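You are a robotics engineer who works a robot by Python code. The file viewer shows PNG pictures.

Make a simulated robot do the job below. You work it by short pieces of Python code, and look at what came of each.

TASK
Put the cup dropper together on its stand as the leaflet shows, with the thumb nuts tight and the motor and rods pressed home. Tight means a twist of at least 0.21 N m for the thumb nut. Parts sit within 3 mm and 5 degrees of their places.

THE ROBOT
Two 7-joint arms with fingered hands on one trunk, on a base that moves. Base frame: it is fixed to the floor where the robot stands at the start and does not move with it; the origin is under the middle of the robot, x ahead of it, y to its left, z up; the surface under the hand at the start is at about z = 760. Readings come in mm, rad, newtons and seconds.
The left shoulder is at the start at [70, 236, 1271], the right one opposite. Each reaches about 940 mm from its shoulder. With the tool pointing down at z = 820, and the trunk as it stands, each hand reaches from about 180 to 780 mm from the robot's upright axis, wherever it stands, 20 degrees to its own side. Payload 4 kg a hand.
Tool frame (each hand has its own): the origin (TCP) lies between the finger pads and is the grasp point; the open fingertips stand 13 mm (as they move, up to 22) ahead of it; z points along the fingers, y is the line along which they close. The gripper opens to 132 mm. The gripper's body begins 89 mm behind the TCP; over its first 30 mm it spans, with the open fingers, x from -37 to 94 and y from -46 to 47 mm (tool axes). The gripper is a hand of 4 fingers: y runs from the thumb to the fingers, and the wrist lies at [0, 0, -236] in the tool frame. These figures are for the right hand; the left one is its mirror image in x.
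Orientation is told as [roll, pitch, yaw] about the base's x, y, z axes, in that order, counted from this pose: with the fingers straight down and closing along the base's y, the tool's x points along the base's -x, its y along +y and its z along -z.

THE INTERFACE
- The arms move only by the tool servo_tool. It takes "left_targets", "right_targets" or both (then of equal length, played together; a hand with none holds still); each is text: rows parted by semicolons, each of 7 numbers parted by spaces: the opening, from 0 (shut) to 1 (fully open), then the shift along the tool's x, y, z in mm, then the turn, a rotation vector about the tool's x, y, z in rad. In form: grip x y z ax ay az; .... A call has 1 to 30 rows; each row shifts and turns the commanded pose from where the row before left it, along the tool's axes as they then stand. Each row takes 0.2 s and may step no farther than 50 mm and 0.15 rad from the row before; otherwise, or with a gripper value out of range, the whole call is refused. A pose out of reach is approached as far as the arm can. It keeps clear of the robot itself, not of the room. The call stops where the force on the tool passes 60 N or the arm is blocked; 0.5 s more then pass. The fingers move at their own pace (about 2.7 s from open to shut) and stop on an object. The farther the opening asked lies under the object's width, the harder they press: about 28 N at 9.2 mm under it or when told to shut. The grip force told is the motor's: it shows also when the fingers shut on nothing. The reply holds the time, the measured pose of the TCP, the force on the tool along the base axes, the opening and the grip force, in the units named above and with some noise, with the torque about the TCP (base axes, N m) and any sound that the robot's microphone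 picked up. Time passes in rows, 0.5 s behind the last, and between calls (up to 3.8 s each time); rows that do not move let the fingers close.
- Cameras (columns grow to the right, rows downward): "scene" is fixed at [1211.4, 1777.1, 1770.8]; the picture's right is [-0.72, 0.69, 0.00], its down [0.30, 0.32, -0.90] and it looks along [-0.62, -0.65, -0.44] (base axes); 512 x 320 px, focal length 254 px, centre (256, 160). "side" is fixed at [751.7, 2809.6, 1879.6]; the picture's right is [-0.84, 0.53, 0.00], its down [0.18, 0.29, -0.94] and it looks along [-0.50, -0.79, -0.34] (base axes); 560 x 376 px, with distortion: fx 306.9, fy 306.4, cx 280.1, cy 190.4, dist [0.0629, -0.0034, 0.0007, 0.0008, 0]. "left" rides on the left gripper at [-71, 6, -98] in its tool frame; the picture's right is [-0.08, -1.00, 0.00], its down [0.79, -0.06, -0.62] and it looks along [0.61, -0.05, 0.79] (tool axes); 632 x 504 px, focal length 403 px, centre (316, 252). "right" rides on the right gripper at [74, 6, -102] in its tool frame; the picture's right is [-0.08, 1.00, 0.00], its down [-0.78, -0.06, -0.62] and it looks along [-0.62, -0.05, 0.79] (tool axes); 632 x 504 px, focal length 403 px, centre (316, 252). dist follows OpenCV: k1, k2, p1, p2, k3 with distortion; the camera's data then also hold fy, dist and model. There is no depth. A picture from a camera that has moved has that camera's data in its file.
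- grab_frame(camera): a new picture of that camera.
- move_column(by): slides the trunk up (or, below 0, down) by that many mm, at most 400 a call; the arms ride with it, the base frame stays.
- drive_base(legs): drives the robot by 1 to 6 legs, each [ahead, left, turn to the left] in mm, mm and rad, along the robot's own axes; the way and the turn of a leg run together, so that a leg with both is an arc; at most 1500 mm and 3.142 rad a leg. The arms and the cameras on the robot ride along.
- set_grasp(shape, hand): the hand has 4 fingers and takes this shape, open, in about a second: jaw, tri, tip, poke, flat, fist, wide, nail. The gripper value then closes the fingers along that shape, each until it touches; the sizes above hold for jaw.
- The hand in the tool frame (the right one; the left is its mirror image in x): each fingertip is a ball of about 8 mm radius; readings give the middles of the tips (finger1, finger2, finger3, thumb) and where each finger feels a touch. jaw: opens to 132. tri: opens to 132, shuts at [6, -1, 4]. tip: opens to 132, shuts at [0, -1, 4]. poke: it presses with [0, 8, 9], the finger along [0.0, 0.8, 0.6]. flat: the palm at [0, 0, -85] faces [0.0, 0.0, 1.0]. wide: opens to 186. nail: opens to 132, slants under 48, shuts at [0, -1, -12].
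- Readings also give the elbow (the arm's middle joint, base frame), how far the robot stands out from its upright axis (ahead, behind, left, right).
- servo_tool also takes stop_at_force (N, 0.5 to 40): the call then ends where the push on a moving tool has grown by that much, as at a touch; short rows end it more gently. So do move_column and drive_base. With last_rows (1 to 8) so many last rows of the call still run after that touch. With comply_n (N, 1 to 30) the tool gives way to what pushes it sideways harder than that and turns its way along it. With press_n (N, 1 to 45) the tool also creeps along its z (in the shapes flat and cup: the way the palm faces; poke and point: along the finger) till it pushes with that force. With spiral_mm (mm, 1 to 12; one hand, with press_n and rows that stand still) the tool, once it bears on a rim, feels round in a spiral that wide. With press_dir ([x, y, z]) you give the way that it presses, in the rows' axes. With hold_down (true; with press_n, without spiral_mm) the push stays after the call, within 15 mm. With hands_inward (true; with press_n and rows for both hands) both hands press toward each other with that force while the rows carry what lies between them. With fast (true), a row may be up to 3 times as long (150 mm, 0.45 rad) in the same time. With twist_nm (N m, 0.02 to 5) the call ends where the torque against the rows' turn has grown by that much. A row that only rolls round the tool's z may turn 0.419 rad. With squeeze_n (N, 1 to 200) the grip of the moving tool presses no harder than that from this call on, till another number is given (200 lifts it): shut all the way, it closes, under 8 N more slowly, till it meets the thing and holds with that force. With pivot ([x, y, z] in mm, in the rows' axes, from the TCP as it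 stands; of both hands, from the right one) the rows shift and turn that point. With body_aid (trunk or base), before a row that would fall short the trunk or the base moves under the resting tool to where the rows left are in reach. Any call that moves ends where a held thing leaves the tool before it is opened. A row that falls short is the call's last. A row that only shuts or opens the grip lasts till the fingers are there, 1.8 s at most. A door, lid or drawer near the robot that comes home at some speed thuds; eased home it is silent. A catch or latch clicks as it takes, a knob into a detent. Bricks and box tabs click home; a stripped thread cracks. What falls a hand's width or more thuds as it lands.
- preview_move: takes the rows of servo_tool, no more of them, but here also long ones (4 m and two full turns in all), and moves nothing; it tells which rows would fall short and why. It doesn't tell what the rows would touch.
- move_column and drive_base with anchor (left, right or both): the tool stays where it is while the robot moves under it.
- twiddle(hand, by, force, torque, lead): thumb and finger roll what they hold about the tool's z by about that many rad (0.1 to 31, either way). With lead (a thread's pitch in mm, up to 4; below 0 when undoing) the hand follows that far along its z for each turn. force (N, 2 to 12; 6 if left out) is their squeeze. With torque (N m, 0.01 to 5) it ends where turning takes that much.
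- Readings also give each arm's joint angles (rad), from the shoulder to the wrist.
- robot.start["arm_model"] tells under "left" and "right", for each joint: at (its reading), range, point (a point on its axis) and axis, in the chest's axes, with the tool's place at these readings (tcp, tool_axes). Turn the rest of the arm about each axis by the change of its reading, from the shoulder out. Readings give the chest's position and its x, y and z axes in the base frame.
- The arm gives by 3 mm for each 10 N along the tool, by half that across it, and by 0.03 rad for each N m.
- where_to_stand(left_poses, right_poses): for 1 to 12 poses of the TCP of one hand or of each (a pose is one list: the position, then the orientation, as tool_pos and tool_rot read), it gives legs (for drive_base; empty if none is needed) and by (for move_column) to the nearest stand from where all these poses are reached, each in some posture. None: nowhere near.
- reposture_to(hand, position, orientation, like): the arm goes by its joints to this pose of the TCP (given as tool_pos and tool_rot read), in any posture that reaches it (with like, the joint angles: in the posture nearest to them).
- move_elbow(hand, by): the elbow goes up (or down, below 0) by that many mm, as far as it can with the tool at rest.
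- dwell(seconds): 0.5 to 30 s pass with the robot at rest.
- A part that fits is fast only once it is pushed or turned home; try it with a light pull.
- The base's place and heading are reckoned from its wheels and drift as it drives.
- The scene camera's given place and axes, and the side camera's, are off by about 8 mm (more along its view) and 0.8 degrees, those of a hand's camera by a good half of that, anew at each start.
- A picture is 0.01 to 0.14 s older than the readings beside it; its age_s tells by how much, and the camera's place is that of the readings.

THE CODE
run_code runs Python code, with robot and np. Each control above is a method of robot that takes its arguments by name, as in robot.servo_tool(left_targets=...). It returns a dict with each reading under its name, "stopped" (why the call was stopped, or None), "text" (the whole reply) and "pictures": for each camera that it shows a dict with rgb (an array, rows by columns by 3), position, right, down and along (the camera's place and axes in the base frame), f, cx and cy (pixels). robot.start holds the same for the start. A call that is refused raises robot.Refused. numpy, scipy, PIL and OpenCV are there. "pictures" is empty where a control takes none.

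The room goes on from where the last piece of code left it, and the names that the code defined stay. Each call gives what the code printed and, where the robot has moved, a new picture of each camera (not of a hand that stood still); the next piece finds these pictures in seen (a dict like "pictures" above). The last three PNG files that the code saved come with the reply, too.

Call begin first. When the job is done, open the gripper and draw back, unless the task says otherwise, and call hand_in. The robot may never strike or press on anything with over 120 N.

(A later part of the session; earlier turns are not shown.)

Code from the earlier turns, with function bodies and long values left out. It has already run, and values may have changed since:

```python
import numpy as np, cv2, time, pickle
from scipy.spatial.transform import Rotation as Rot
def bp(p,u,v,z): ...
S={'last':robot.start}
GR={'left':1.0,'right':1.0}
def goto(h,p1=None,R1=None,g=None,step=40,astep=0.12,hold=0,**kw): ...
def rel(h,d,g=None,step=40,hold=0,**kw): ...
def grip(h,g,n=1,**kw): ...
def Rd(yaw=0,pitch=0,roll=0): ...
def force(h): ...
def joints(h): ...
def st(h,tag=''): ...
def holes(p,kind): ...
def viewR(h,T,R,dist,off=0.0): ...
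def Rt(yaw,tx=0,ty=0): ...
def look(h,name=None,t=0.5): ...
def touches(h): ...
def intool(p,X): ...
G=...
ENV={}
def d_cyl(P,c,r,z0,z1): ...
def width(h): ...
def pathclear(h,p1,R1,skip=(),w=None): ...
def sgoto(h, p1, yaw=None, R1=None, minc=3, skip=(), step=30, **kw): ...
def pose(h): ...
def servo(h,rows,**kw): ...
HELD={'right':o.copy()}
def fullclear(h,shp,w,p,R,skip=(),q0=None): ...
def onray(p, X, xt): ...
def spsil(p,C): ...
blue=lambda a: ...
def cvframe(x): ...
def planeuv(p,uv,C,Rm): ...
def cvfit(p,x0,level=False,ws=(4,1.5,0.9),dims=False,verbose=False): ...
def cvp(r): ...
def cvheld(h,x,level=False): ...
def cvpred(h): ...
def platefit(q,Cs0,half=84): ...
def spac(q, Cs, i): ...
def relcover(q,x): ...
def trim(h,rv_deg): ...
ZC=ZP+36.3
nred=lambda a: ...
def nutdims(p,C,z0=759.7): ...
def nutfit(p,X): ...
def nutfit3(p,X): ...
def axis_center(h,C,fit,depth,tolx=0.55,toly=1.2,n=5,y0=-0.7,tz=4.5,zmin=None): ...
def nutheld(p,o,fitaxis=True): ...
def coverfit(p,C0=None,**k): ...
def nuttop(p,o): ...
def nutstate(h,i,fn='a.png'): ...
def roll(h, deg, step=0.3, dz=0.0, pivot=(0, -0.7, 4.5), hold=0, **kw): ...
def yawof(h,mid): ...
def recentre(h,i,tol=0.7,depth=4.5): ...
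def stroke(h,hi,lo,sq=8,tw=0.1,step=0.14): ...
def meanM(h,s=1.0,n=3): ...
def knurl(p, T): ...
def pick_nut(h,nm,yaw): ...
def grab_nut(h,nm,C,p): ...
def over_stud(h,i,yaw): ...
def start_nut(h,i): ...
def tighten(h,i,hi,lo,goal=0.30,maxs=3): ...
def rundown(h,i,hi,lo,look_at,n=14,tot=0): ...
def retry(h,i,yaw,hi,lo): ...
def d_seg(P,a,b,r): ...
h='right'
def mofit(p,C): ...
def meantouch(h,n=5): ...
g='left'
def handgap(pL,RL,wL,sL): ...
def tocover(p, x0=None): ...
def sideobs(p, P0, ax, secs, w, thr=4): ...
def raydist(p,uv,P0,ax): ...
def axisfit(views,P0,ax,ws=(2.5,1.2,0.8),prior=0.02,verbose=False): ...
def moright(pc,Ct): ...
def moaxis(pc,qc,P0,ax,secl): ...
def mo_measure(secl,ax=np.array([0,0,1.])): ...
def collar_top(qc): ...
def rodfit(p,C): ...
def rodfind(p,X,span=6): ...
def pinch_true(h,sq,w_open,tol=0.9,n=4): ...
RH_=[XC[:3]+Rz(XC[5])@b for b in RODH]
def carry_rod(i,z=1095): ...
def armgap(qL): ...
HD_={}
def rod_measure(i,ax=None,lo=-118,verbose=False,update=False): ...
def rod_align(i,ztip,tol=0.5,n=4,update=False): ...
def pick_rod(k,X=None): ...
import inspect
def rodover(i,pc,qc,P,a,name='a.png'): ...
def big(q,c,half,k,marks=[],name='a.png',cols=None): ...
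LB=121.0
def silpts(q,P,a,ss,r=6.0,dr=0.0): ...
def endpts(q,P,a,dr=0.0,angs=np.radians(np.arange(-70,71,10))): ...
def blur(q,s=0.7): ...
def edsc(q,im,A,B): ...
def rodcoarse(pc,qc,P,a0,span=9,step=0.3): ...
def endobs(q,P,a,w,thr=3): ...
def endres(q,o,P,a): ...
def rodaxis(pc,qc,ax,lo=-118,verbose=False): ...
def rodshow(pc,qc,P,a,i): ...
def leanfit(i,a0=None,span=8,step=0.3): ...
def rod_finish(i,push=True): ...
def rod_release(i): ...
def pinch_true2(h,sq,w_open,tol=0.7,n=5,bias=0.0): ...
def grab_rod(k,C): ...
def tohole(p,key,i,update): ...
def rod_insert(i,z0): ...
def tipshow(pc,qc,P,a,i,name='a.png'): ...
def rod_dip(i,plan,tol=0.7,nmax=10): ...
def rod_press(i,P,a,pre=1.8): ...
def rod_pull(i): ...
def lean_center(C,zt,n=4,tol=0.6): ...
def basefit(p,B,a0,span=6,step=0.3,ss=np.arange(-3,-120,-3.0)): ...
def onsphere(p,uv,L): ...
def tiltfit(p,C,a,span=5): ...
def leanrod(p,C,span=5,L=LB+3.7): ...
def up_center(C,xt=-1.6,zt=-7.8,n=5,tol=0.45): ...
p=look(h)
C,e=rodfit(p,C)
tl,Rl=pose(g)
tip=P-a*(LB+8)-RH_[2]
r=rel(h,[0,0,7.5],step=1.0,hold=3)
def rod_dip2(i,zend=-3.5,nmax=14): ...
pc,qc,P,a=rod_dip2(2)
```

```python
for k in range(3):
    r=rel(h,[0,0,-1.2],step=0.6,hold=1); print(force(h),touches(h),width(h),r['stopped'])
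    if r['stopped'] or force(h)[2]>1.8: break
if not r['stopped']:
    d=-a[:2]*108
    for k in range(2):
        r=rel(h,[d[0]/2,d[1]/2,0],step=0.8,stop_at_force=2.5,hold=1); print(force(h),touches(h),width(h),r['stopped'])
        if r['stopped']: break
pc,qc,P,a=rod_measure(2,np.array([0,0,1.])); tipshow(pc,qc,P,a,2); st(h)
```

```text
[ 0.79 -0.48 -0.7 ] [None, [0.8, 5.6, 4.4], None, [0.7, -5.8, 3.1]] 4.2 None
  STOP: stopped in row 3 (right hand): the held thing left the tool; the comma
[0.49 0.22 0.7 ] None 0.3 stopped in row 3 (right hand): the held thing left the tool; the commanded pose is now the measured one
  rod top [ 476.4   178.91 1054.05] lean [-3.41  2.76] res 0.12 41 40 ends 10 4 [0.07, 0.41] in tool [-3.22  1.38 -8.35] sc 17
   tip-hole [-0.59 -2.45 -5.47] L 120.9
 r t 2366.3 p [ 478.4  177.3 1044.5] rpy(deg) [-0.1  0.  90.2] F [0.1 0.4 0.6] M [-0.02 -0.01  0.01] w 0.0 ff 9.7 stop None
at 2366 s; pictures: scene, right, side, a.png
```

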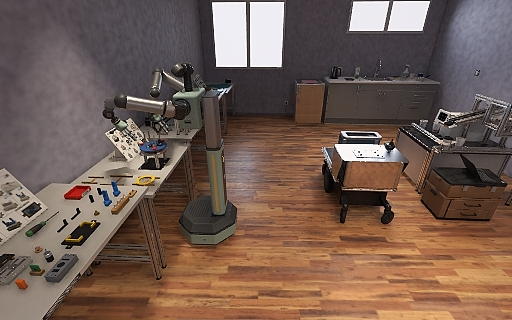

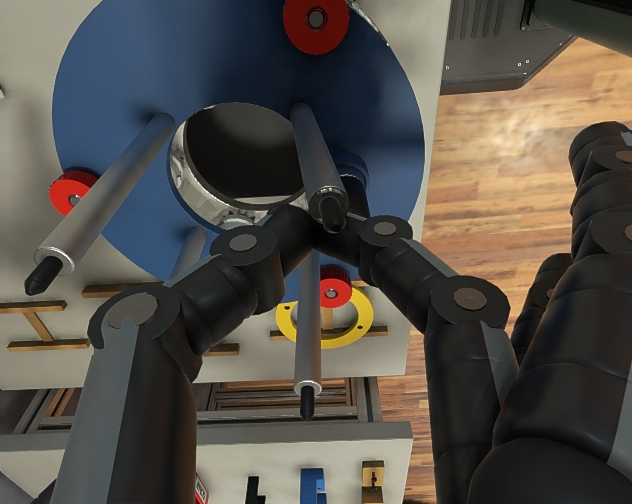

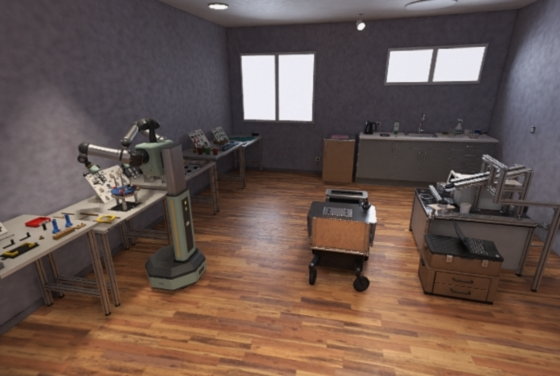

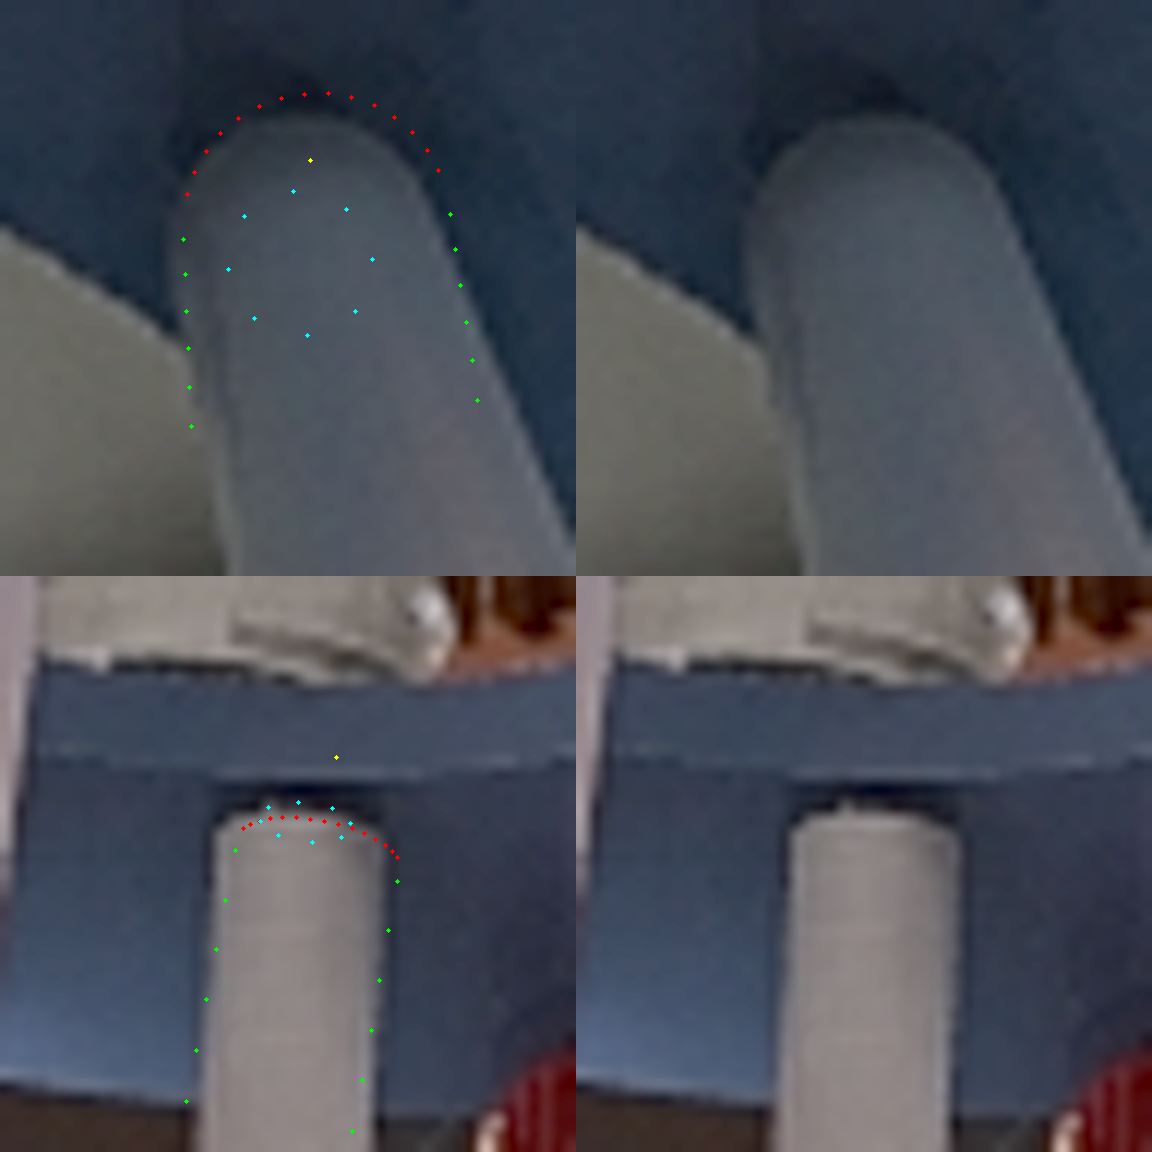

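```python
p,q,P,a=leanfit(2,np.array([-0.08,-0.1,1.]),span=5); rodshow(p,q,P,a,2); print(touches(h))
grip(h,30/132,4); print(force(h))
p,q,P,a=leanfit(2,a,span=5); rodshow(p,q,P,a,2)
```

```text
lean [-6.3  -7.03] sc 53 top [ 470.93  159.92 1052.69] [ 471.16  160.03 1052.69] (np.float64(0.19), 37, np.float64(5.93)) tool [15.67  6.66 -7.03]
None
[ 0.36 -0.49 -0.2 ]
  lean [-6.06 -7.18] sc 53 top [ 471.43  159.59 1052.71] [ 471.17  160.07 1052.71] (np.float64(0.2), 37, np.float64(5.92)) tool [15.64  6.67 -6.98]
at 2370 s; pictures: scene, right, side, a.png
```

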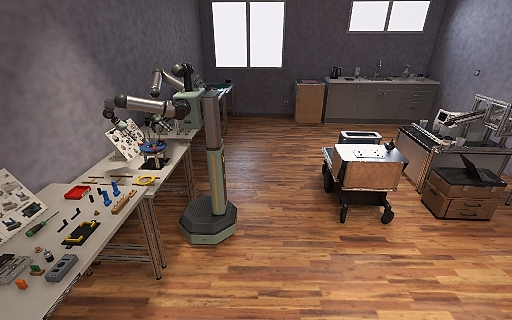

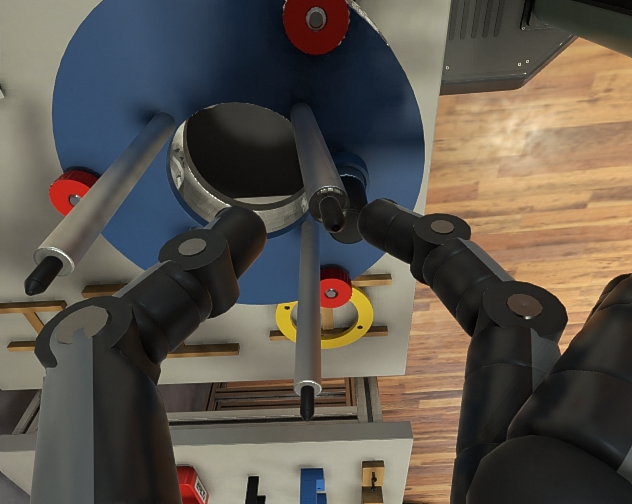

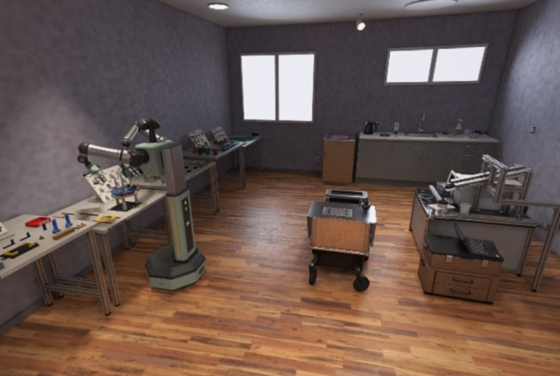

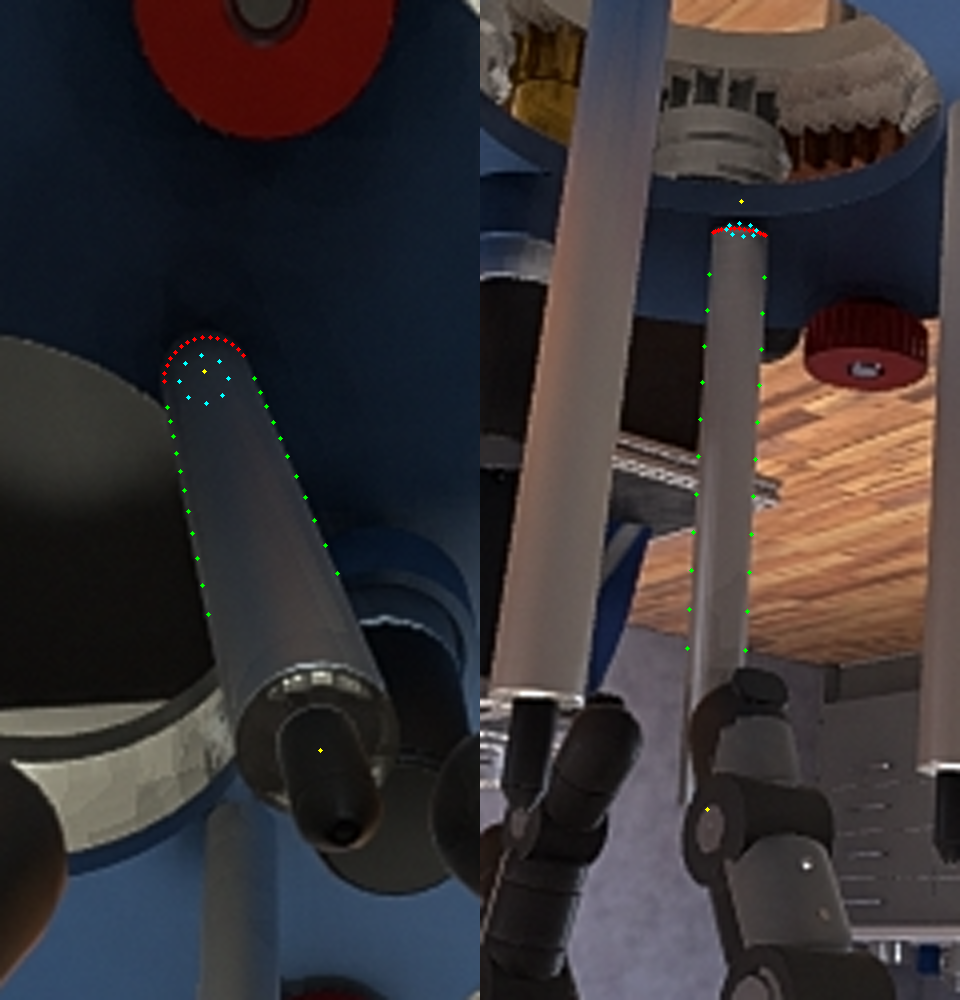

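```python
def padpos(p,P,a):
    t,R=p['tool']; c=R.T@(P-t); b=R.T@a; return c,c+b*(4.0-c[2])/b[2]
c,pin=padpos(p,P,a); t,R=pose(h)
rel(h,R@[0,pin[1],c[2]+9.0],step=3,stop_at_force=2); rel(h,R@[pin[0]-0.6,0,0],step=3,stop_at_force=2,hold=1)
for it in range(4):
    p,q,P,a=leanfit(2,a,span=1.5); c,pin=padpos(p,P,a); print('   pads',pin,c)
    if abs(pin[0]-0.6)<0.5 and abs(pin[1]+0.3)<0.9: break
    rel(h,R@[(pin[0]-0.6)*0.8,(pin[1]+0.3)*0.8,0],step=2,hold=1)
if abs(pin[0]-0.6)<0.8:
    grip(h,0.0,4,squeeze_n=10); print(touches(h),width(h),force(h)); st(h)
```

```text
lean [-6.33 -7.04] sc 54 top [ 470.86  159.91 1052.69] [ 471.11  159.82 1052.69] (np.float64(0.12), 37, np.float64(5.77)) tool [ 2.56  1.4  -9.9 ]
   pads [ 0.84 -0.15  4.  ] [ 2.56  1.4  -9.9 ]
[None, [1.7, 3.3, 4.9], None, [-0.4, -6.9, 4.5]] 7.6 [-0.34 -0.64 -0.3 ]
 r t 2375.3 p [ 472.8  163.6 1042.5] rpy(deg) [ 0.   0.  90.2] F [-0.3 -0.6 -0.3] M [0.02 0.01 0.  ] w 7.6 ff 9.9 stop None
at 2375 s; pictures: scene, right, side
```

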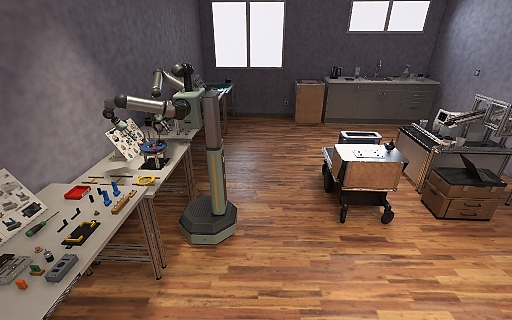

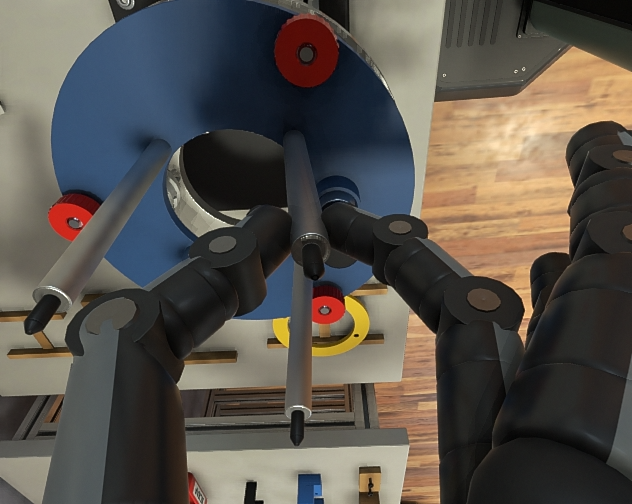

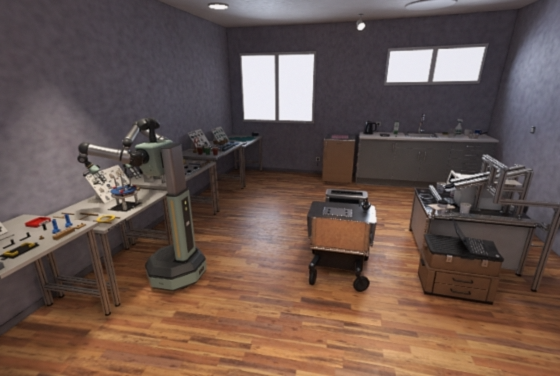

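```python
p,q,P,a=leanfit(2,a,span=3)
rv=np.cross(a,[0,0,1.]); rv=rv/np.linalg.norm(rv)*np.arccos(a[2]); pv=RH_[2]+[0,0,0.5]-(p['tool'][0]-pose(h)[0])
t,R=pose(h); print(pathclear(h,pv+Rot.from_rotvec(rv).apply(t-pv),Rot.from_rotvec(rv).as_matrix()@R))
for j in range(2):
    t,R=pose(h); piv=R.T@(pv-t); k=5
    r=servo(h,[[GR[h],*(R.T@np.array([0,0,-0.4/k])),*(R.T@rv/(2*k))]]*k,pivot=list(map(float,piv)),stop_at_force=3); st(h); tc=touches(h); print(tc)
    if r['stopped'] or not tc: break
p,q,P,a=leanfit(2,np.array([0,0,1.]),span=3); rodshow(p,q,P,a,2)
```

```text
lean [-5.94 -7.24] sc 51 top [ 471.69  159.47 1052.72] [ 472.06  160.16 1052.72] (np.float64(0.08), 37, np.float64(5.93)) tool [  2.25   0.4  -10.19]
(14.8, 'prod3')
 r t 2377.6 p [ 478.9  169.9 1043.3] rpy(deg) [ 3.2  3.3 90.3] F [-0.2 -0.6 -0.7] M [-0.01  0.01 -0.01] w 7.6 ff 10.1 stop None
[None, [1.3, 4.1, 5.6], None, [0.2, -7.6, 4.1]]
 r t 2379.0 p [ 484.5  176.6 1043.3] rpy(deg) [ 6.   7.  90.6] F [ 0.4 -1.5 -0.9] M [ 0.02 -0.01  0.01] w 5.8 ff 10.3 stop None
[None, [-0.1, 4.0, 3.4], None, [0.4, -8.7, 3.6]]
  lean [ 0.6 -0.3] sc 50 top [ 485.91  174.55 1054.39] [ 485.44  173.68 1054.39] (np.float64(0.04), 37, np.float64(5.91)) tool [ 3.14 -0.5  -9.99]
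at 2380 s; pictures: scene, right, side, a.png
```

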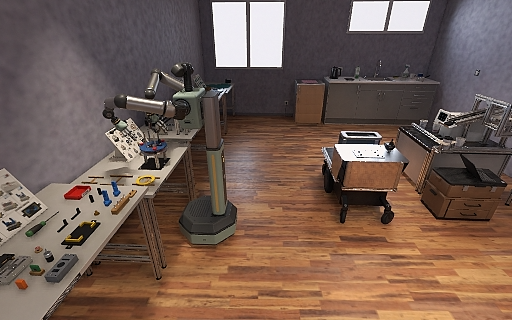

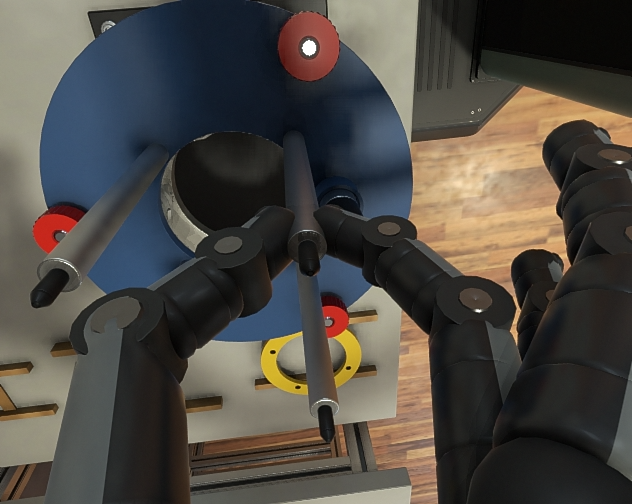

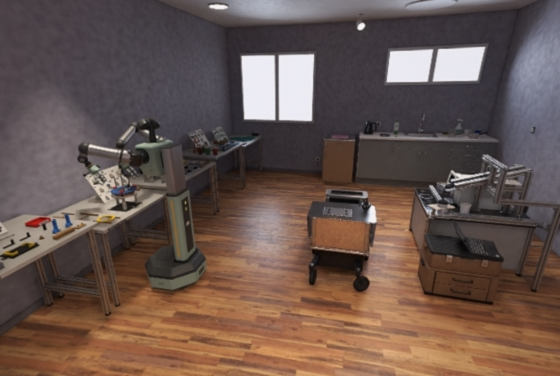

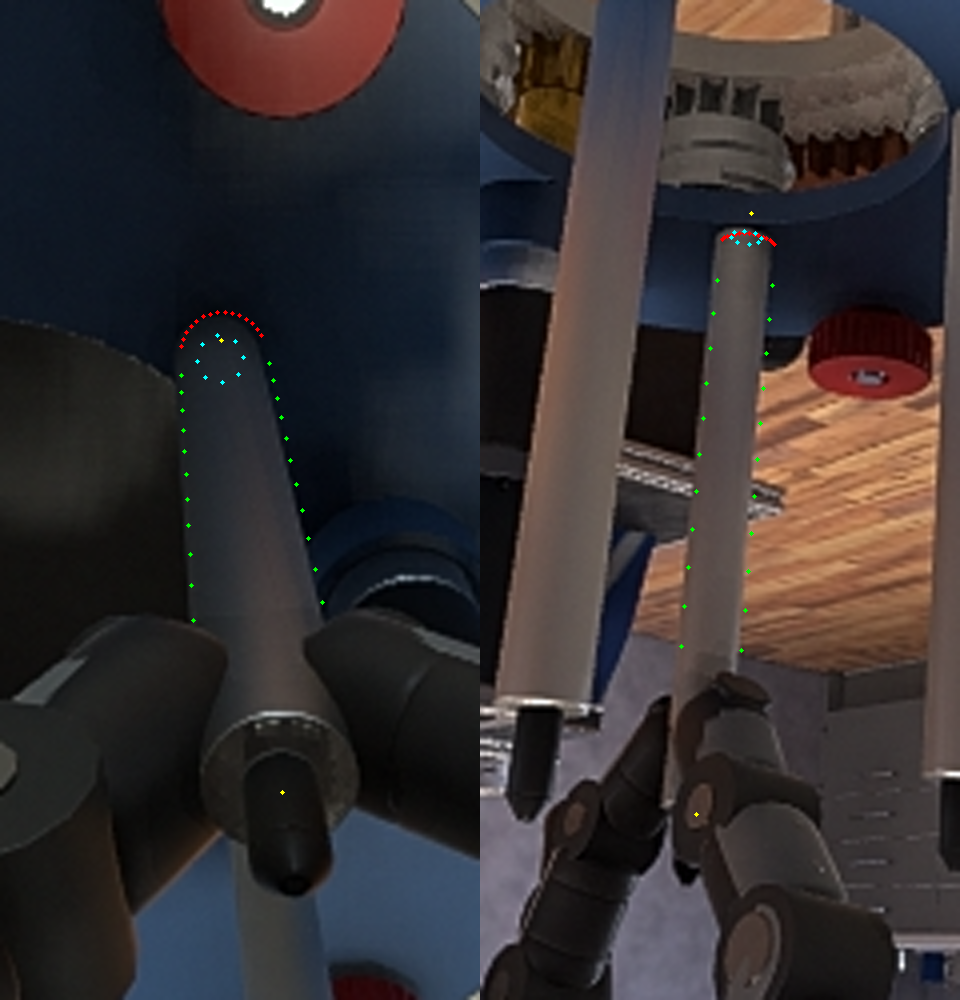

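```python
t,R=pose(h); print(pathclear(h,t,Rd(np.pi/2),w=22))
grip(h,21/132,4); print(force(h),touches(h))
goto(h,t,Rd(np.pi/2),step=5,stop_at_force=3); st(h)
for it in range(5):
    p,q,P,a=leanfit(2,np.array([0,0,1.]),span=3); c,pin=padpos(p,P,a); print('   pads',pin,c); t,R=pose(h)
    if abs(pin[0]-0.9)<0.5 and abs(pin[1]+0.3)<0.9: break
    rel(h,R@[(pin[0]-0.9)*0.8,(pin[1]+0.3)*0.8,0],step=2,hold=1)
rodshow(p,q,P,a,2)
if abs(pin[0]-0.9)<0.8 and np.hypot(*a[:2])<0.04:
    grip(h,0.0,4,squeeze_n=10); print(meantouch(h,3),width(h),force(h)); st(h)
```

```text
(9.4, 'prod3')
[-0.21 -0.08 -0.9 ] None
 r t 2382.9 p [ 484.5  176.6 1043.3] rpy(deg) [ 0.1  0.4 89.8] F [0.5 0.1 0.6] M [ 0.04 -0.01  0.02] w 21.8 ff 0.0 stop None
  lean [ 0.3 -0.2] sc 53 top [ 485.26  174.76 1054.39] [ 485.04  174.46 1054.39] (np.float64(0.08), 37, np.float64(5.79)) tool [ 1.61 -0.8  -9.83]
   pads [ 1.46 -0.77  4.  ] [ 1.61 -0.8  -9.83]
  lean [-0.05 -0.55] sc 55 top [ 484.5   174.   1054.39] [ 484.75  174.   1054.39] (np.float64(0.11), 37, np.float64(6.08)) tool [  0.82   0.5  -10.87]
   pads [0.58 0.48 4.  ] [  0.82   0.5  -10.87]
([[0.2, 5.0, 5.0], [0.1, -6.8, 3.0]], [[0.1, 10.0, 4.8], [0.6, -14.2, 3.2]]) 9.2 [-0.42 -0.29 -0.1 ]
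 r t 2389.0 p [ 485.   176.  1043.1] rpy(deg) [ 0.1  0.3 89.8] F [-0.4 -0.3 -0.1] M [-0.03 -0.01  0.  ] w 9.2 ff 10.6 stop None
at 2389 s; pictures: scene, right, side, a.png
```

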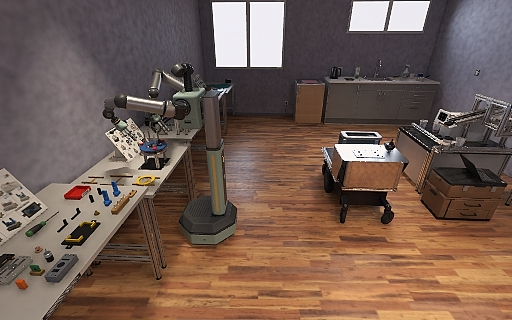

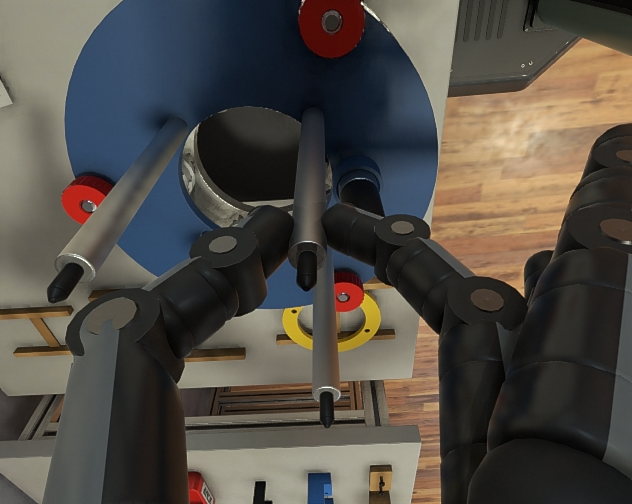

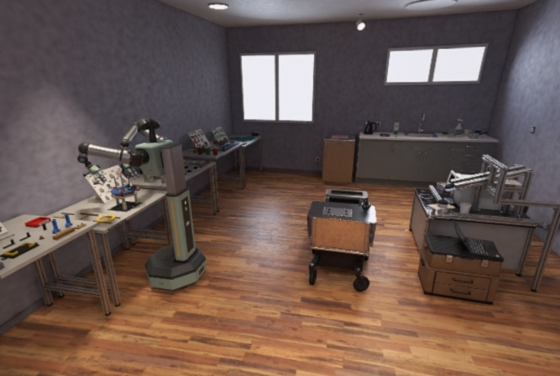

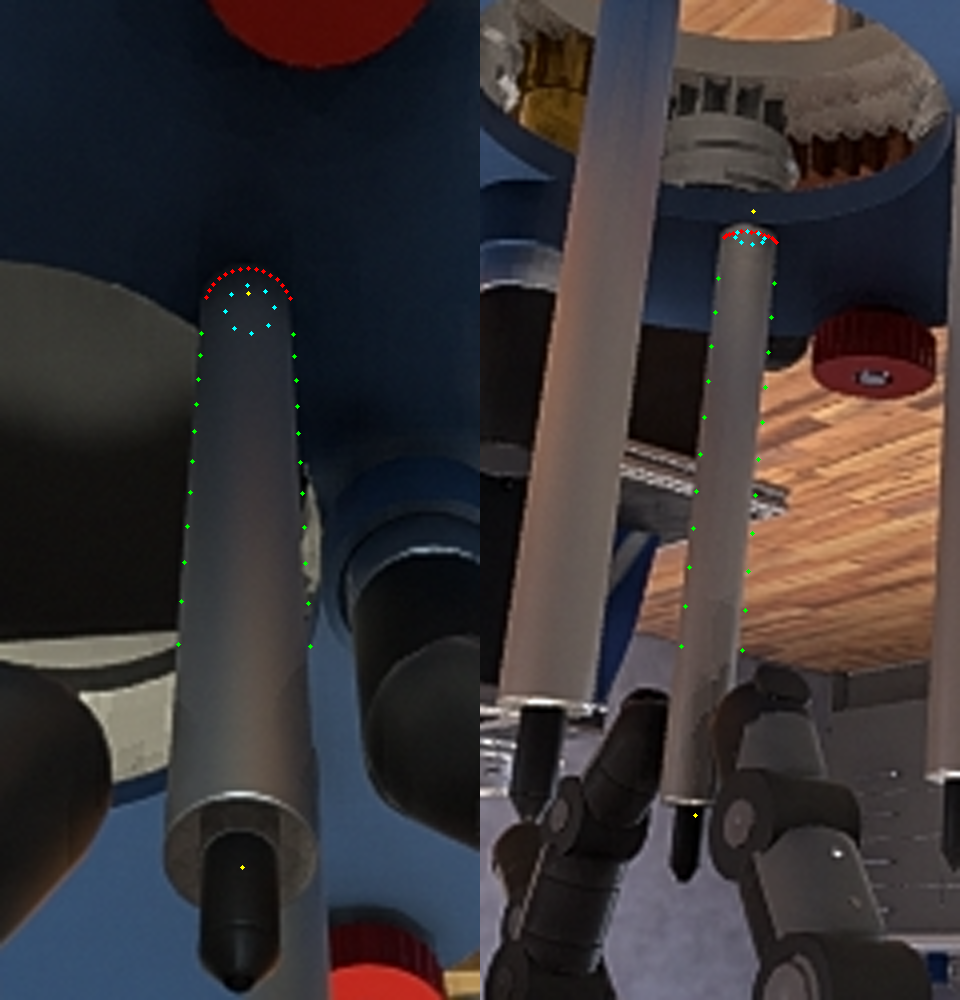

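```python
ok=False
for k in range(10):
    r=rel(h,[0,0,-0.5],step=0.5,hold=3); F=force(h); tc=touches(h); print(k,pose(h)[0],F,tc and (tc[1],tc[3]),width(h),r['stopped'])
    if 'snap' in r['text']: ok=True; break
    if r['stopped'] or F[2]>7 or not tc: break
print(ok)
if ok:
    ok=rod_pull(2); print(ok)
    if ok:
        grip(h,21/132,4); print('  opened',force(h))
        p,q,P,a=leanfit(2,np.array([0,0,1.]),span=2); rodshow(p,q,P,a,2)
        r=rel(h,[0,0,48],step=6,stop_at_force=3); ENV['prod2']=(d_cyl,RH_[2][:2],6.5,ZC,ZC+137)
        t,R=pose(h); sgoto(h,[t[0],t[1],1125],90,step=15,minc=0)
```

```text
0 [ 485.24  176.11 1042.38] [ 0.29 -0.56  0.1 ] ([0.3, 5.6, 4.9], [0.1, -6.6, 2.9]) 9.2 None
1 [ 485.28  175.95 1041.91] [-0.2  -0.78 -0.1 ] ([0.3, 5.2, 4.8], [-0.8, -6.5, 2.4]) 9.2 None
2 [ 485.28  175.95 1041.41] [-1.14  0.54  0.3 ] ([0.1, 5.5, 5.4], [0.7, -7.0, 2.8]) 9.2 None
3 [ 485.05  175.99 1041.11] [-0.51  0.48  2.3 ] ([0.5, 5.3, 4.6], [-0.7, -7.3, 2.4]) 9.1 None
4 [ 484.86  176.28 1041.07] [-0.22  0.49  1.5 ] ([0.3, 5.2, 5.0], [-0.2, -6.5, 2.5]) 7.8 None
  [msg] heard: snap
5 [ 484.75  176.31 1040.88] [ 0.26 -2.19  4.8 ] ([0.0, 5.5, 4.4], [0.3, -7.2, 2.8]) 7.9 None
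True
  pull [-2.4  -0.33 -3.  ] 4 [None, [0.2, 4.8, 5.1], None, [-0.1, -6.1, 2.8]] 8.3
True
  opened [-0.07 -0.21 -0.4 ]
  lean [-0.15 -0.6 ] sc 55 top [ 484.28  173.89 1054.39] [ 484.36  174.35 1054.39] (np.float64(0.12), 37, np.float64(5.96)) tool [  1.48   0.39 -10.38]
at 2406 s; pictures: scene, right, side, a.png
```

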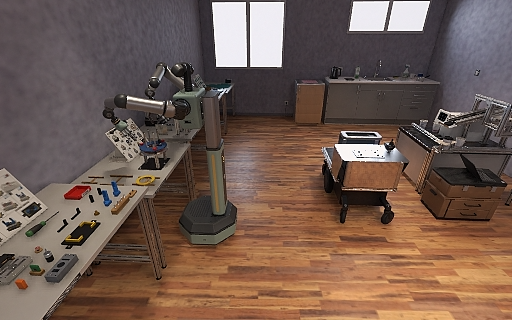

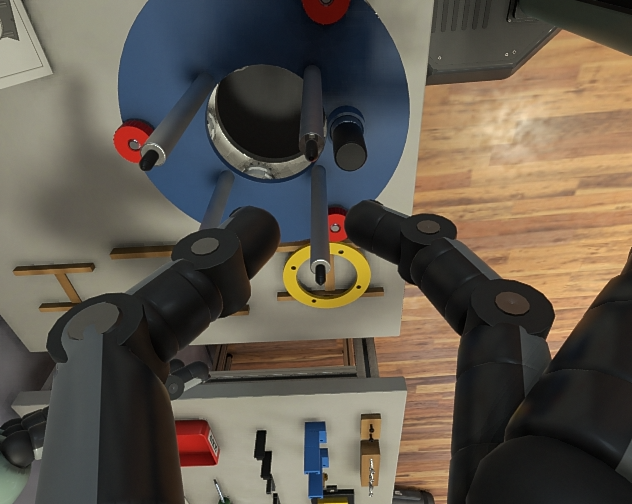

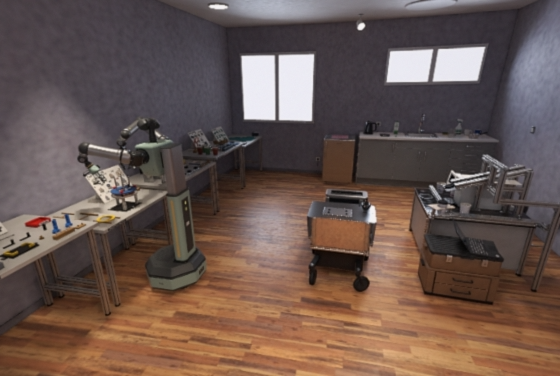

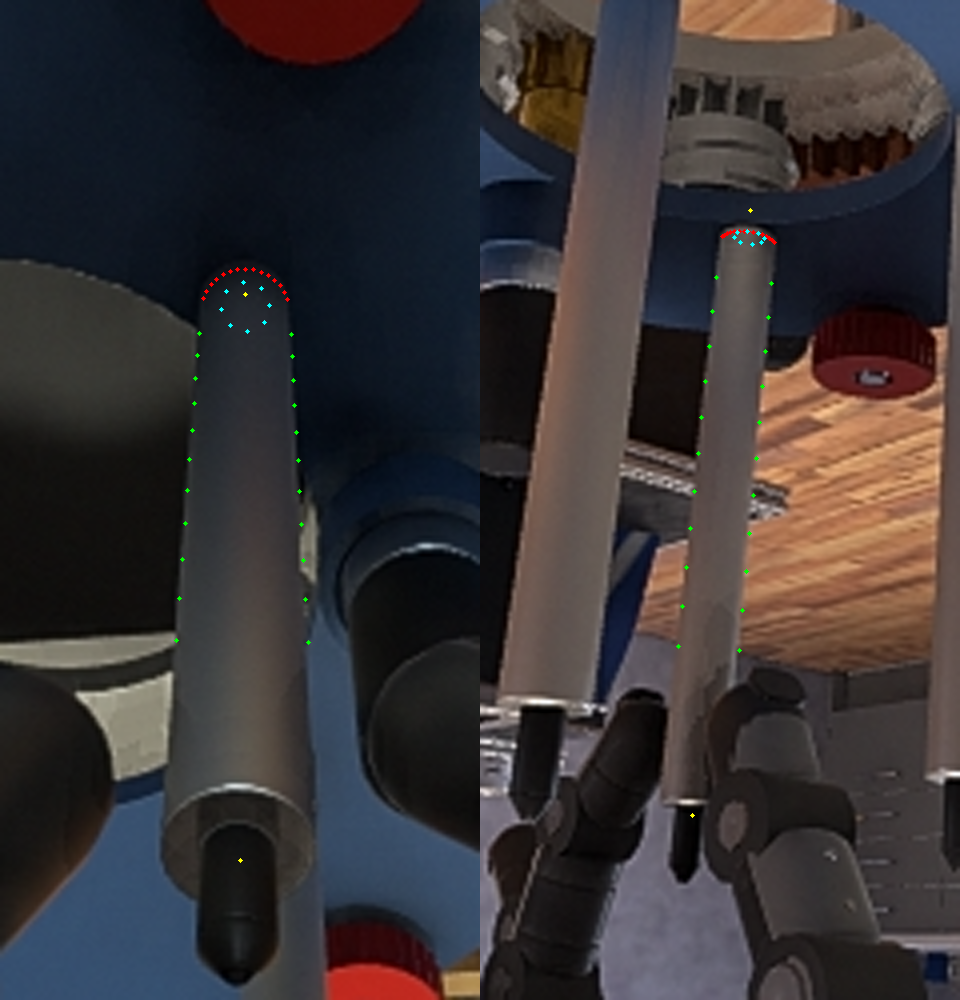

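```python
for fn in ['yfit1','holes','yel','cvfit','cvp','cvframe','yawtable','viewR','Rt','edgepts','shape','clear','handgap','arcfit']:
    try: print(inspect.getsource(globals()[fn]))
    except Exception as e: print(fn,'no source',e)
print({k:v[1:] for k,v in ENV.items()}); print(G['yellow'], joints(g), joints(h))
```

```text
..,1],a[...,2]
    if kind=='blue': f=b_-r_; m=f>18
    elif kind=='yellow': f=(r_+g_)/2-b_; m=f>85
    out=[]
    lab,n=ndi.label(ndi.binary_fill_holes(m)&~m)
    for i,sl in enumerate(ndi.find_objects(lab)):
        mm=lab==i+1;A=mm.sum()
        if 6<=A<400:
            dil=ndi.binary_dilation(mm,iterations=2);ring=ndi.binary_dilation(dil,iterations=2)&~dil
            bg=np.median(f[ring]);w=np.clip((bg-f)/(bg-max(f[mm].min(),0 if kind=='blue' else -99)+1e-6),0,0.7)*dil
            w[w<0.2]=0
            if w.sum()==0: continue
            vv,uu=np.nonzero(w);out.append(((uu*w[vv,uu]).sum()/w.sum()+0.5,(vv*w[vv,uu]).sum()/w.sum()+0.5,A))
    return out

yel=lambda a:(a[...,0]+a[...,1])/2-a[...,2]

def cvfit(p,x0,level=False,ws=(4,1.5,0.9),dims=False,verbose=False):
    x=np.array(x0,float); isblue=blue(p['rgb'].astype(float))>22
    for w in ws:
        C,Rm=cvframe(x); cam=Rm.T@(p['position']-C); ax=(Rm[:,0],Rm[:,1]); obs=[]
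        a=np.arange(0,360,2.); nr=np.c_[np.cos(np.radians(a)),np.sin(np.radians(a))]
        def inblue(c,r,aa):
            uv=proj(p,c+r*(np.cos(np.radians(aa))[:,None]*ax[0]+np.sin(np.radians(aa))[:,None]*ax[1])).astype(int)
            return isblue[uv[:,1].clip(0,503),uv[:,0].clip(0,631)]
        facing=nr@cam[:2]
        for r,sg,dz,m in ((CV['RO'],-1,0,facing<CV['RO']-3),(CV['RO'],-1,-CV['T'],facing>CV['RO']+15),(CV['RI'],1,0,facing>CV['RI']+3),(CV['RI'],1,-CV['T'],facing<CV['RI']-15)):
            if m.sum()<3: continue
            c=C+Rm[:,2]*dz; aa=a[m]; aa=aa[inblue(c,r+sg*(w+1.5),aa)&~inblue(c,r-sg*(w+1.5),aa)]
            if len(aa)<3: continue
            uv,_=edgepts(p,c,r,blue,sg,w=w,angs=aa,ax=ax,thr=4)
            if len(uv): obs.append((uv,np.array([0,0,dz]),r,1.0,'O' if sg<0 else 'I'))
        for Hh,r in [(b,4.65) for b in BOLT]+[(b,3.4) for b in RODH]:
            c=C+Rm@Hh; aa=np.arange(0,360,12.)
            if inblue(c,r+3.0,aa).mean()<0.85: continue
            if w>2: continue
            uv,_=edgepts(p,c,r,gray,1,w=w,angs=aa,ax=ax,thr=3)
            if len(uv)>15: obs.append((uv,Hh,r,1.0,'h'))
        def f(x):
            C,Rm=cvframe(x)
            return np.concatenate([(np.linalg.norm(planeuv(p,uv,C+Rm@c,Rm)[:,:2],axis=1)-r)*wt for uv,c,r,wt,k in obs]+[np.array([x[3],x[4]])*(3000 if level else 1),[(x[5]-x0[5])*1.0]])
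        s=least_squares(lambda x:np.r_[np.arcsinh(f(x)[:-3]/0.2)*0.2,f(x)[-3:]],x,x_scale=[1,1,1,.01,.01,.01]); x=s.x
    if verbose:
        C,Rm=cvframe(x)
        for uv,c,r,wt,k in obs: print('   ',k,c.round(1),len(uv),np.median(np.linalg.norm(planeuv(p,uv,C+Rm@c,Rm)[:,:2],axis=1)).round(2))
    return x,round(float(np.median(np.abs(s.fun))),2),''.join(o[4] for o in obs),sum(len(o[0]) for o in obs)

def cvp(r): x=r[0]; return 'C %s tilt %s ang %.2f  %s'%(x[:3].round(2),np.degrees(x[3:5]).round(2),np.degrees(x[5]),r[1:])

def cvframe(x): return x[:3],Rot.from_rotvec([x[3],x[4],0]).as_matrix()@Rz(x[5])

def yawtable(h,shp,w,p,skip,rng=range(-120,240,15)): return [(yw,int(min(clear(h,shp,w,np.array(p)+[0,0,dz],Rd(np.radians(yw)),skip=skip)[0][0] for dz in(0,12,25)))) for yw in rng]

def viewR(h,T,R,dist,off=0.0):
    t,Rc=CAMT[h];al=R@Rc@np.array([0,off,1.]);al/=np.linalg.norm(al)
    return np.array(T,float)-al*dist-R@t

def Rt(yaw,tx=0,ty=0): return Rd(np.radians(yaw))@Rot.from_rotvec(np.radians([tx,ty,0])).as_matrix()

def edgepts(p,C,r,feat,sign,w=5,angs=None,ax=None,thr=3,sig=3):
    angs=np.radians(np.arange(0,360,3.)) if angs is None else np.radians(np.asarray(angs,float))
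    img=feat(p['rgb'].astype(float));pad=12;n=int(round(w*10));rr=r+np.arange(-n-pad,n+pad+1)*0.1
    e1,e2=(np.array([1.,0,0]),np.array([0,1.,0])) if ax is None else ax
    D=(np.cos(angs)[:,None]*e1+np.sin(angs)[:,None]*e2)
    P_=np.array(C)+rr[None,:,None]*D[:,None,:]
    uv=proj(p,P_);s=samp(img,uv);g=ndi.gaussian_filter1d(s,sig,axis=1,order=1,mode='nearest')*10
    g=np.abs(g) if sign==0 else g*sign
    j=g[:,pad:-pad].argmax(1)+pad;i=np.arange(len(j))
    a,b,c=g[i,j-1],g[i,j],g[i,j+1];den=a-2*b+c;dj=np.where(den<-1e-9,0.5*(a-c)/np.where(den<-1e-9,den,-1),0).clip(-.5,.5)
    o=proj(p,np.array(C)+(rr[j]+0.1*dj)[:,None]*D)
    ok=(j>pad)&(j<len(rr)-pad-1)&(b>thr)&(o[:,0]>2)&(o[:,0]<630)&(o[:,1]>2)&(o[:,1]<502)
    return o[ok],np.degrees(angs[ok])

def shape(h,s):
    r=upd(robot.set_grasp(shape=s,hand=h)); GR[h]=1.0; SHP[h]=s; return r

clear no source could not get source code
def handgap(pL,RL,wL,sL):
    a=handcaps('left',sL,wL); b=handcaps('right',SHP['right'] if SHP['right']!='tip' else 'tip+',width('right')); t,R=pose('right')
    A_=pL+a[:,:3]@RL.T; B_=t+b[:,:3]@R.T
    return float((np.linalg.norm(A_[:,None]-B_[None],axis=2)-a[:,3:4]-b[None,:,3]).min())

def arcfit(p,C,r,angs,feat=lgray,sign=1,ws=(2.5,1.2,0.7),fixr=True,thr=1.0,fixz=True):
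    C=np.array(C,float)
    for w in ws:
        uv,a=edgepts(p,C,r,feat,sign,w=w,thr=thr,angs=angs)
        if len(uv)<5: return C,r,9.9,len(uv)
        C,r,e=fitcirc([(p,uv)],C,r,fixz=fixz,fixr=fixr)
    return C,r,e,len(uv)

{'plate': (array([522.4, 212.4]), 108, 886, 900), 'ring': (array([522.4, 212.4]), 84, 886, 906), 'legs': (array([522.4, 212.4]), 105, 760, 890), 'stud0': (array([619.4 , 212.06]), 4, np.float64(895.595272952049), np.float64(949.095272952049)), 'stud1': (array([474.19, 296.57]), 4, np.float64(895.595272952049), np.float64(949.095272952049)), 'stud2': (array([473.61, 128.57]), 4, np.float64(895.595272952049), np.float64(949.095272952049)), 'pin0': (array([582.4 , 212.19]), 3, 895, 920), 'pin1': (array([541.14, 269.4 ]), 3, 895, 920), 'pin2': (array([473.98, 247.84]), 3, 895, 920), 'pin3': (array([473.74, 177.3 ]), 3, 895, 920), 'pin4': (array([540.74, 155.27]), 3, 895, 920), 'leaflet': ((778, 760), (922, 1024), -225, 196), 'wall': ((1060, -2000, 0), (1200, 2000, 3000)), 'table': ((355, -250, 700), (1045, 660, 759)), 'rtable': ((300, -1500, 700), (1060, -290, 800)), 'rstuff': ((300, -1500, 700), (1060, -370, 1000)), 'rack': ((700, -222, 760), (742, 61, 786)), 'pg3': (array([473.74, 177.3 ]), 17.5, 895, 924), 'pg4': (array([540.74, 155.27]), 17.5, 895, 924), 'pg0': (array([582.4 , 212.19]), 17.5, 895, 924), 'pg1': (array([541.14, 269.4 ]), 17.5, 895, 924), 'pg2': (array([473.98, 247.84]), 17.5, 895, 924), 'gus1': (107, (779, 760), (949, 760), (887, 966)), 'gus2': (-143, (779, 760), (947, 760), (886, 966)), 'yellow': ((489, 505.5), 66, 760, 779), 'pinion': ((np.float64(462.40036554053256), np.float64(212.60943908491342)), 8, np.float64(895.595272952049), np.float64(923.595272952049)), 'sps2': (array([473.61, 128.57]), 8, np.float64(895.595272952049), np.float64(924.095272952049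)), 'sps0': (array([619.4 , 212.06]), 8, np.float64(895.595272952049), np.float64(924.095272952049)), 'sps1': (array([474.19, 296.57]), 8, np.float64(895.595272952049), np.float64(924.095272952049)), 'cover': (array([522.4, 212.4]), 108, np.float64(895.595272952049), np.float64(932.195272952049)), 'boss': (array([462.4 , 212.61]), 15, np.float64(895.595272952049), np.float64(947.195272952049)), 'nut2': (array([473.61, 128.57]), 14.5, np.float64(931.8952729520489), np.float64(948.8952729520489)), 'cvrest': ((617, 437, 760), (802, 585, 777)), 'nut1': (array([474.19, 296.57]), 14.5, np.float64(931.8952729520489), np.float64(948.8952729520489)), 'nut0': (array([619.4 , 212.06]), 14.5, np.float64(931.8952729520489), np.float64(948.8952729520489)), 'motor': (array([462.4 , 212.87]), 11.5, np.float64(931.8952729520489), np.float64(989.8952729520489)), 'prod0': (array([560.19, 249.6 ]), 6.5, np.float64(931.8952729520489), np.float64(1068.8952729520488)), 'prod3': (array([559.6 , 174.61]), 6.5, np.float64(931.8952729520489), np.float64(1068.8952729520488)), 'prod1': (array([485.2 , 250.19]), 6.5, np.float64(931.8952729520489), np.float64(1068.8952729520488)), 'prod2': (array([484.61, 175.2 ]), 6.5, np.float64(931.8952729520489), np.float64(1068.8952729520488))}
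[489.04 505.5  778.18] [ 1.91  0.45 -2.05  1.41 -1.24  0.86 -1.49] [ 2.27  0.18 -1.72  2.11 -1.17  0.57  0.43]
at 2406 s; pictures: none, as the robot has not moved
```

```python
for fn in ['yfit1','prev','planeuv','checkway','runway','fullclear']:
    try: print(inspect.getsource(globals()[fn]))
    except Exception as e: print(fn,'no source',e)
p=look(h); print(p['tool'][0])
for u in holes(p,'yellow'):
    X=bp(p,u[0],u[1],778.2); d=X-G['yellow']; print(np.round(u,1),X,np.hypot(*d[:2]).round(1),np.degrees(np.arctan2(d[1],d[0])).round(1))
```

```text
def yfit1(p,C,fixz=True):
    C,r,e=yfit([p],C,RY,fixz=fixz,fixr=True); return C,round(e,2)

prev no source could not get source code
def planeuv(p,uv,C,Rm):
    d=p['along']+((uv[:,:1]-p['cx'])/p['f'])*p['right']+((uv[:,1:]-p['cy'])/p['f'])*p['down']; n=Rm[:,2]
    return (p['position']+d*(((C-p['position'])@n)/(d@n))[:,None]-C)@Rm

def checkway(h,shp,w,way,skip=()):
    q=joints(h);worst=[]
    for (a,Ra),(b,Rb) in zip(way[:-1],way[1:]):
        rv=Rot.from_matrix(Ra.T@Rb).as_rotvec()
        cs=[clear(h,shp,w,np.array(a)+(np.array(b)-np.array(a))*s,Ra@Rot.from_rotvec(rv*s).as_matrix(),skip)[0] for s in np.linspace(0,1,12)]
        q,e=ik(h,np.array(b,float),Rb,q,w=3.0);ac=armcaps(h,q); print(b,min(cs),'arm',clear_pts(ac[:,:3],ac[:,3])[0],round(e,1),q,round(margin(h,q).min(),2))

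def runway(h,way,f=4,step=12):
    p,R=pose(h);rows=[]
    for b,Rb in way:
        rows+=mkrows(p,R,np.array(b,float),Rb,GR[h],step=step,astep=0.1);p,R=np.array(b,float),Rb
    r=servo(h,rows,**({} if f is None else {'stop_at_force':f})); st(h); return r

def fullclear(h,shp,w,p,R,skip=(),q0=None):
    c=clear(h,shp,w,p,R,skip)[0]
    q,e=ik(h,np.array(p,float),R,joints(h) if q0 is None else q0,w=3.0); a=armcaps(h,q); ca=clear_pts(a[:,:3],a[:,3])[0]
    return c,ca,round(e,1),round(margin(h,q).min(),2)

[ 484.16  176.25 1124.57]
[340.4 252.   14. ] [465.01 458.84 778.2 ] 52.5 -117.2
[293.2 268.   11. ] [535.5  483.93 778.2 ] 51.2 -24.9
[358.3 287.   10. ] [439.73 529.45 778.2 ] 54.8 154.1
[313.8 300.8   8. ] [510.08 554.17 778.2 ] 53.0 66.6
at 2407 s; pictures: scene, side
```

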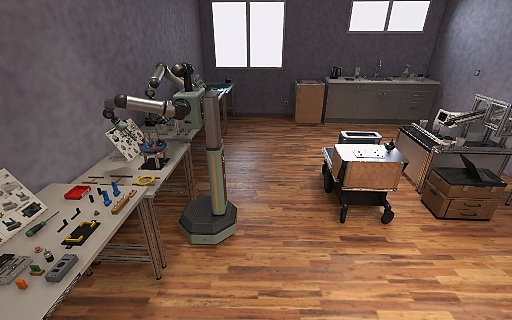

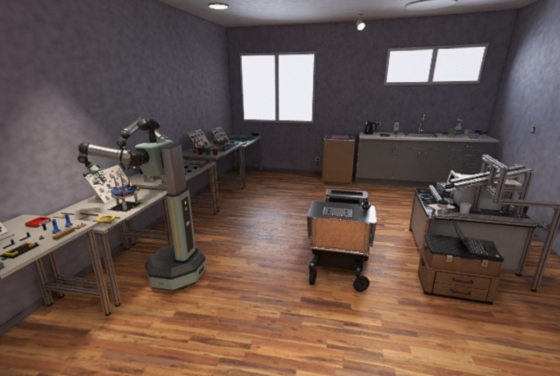

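```python
sgoto(h,[522,40,1125],90,step=25); grip(h,1.0,2)
Rv=Rt(90,0,-38); Tv=viewR(h,[522,212,1045],Rv,290); print(Tv,fullclear(h,'tip',132,Tv,Rv))
sgoto(h,Tv,R1=Rv,step=20); st(h); print(joints(h))
Y0=np.array([487.6,506.6,778.2])
for P_,yw in (([*Y0[:2],900],90),([*Y0[:2],779],90),([522,212,1125],70),([522,212,1060],70)):
    print(P_,fullclear(g,'wide',150,P_,Rd(np.radians(yw)),skip=('yellow',)))
tl,Rl=pose(g); sgoto(g,[680,400,1040],R1=Rt(55,0,20),step=25); sgoto(g,[560,505,1000],R1=Rd(np.pi/2),step=25); sgoto(g,[Y0[0],Y0[1]-15,900],90,step=25); st(g)
p=look(g)
```

```text
[ 515.93   51.29 1080.85] ((109.9, 'prod3'), (251.1, 'rstuff'), np.float64(0.1), np.float64(0.12))
 r t 2413.2 p [ 516.3   50.7 1080.8] rpy(deg) [ -0.2 -37.9  90.1] F [ 0.3  0.4 -0.1] M [-0.02 -0.02 -0.03] w 131.9 ff 0.1 stop None
[ 2.05  1.15 -1.95  2.41 -0.81  0.34 -0.15]
[np.float64(487.6), np.float64(506.6), 900] ((123.3, 'cvrest'), (222.9, 'prod1'), np.float64(0.1), np.float64(0.14))
[np.float64(487.6), np.float64(506.6), 779] ((12.2, 'table'), (169.9, 'cover'), np.float64(0.0), np.float64(0.35))
[522, 212, 1125] ((55.0, 'prod1'), (260.1, 'prod2'), np.float64(0.0), np.float64(0.35))
[522, 212, 1060] ((19.3, 'prod1'), (196.1, 'prod2'), np.float64(0.0), np.float64(0.32))
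 l t 2418.4 p [486.8 490.8 901. ] rpy(deg) [ 0.3 -0.1 90. ] F [-0.2  0.7 -0.1] M [-0.01 -0.01 -0.03] w 132.2 ff 0.0 stop None
at 2419 s; pictures: scene, right, left, side
```

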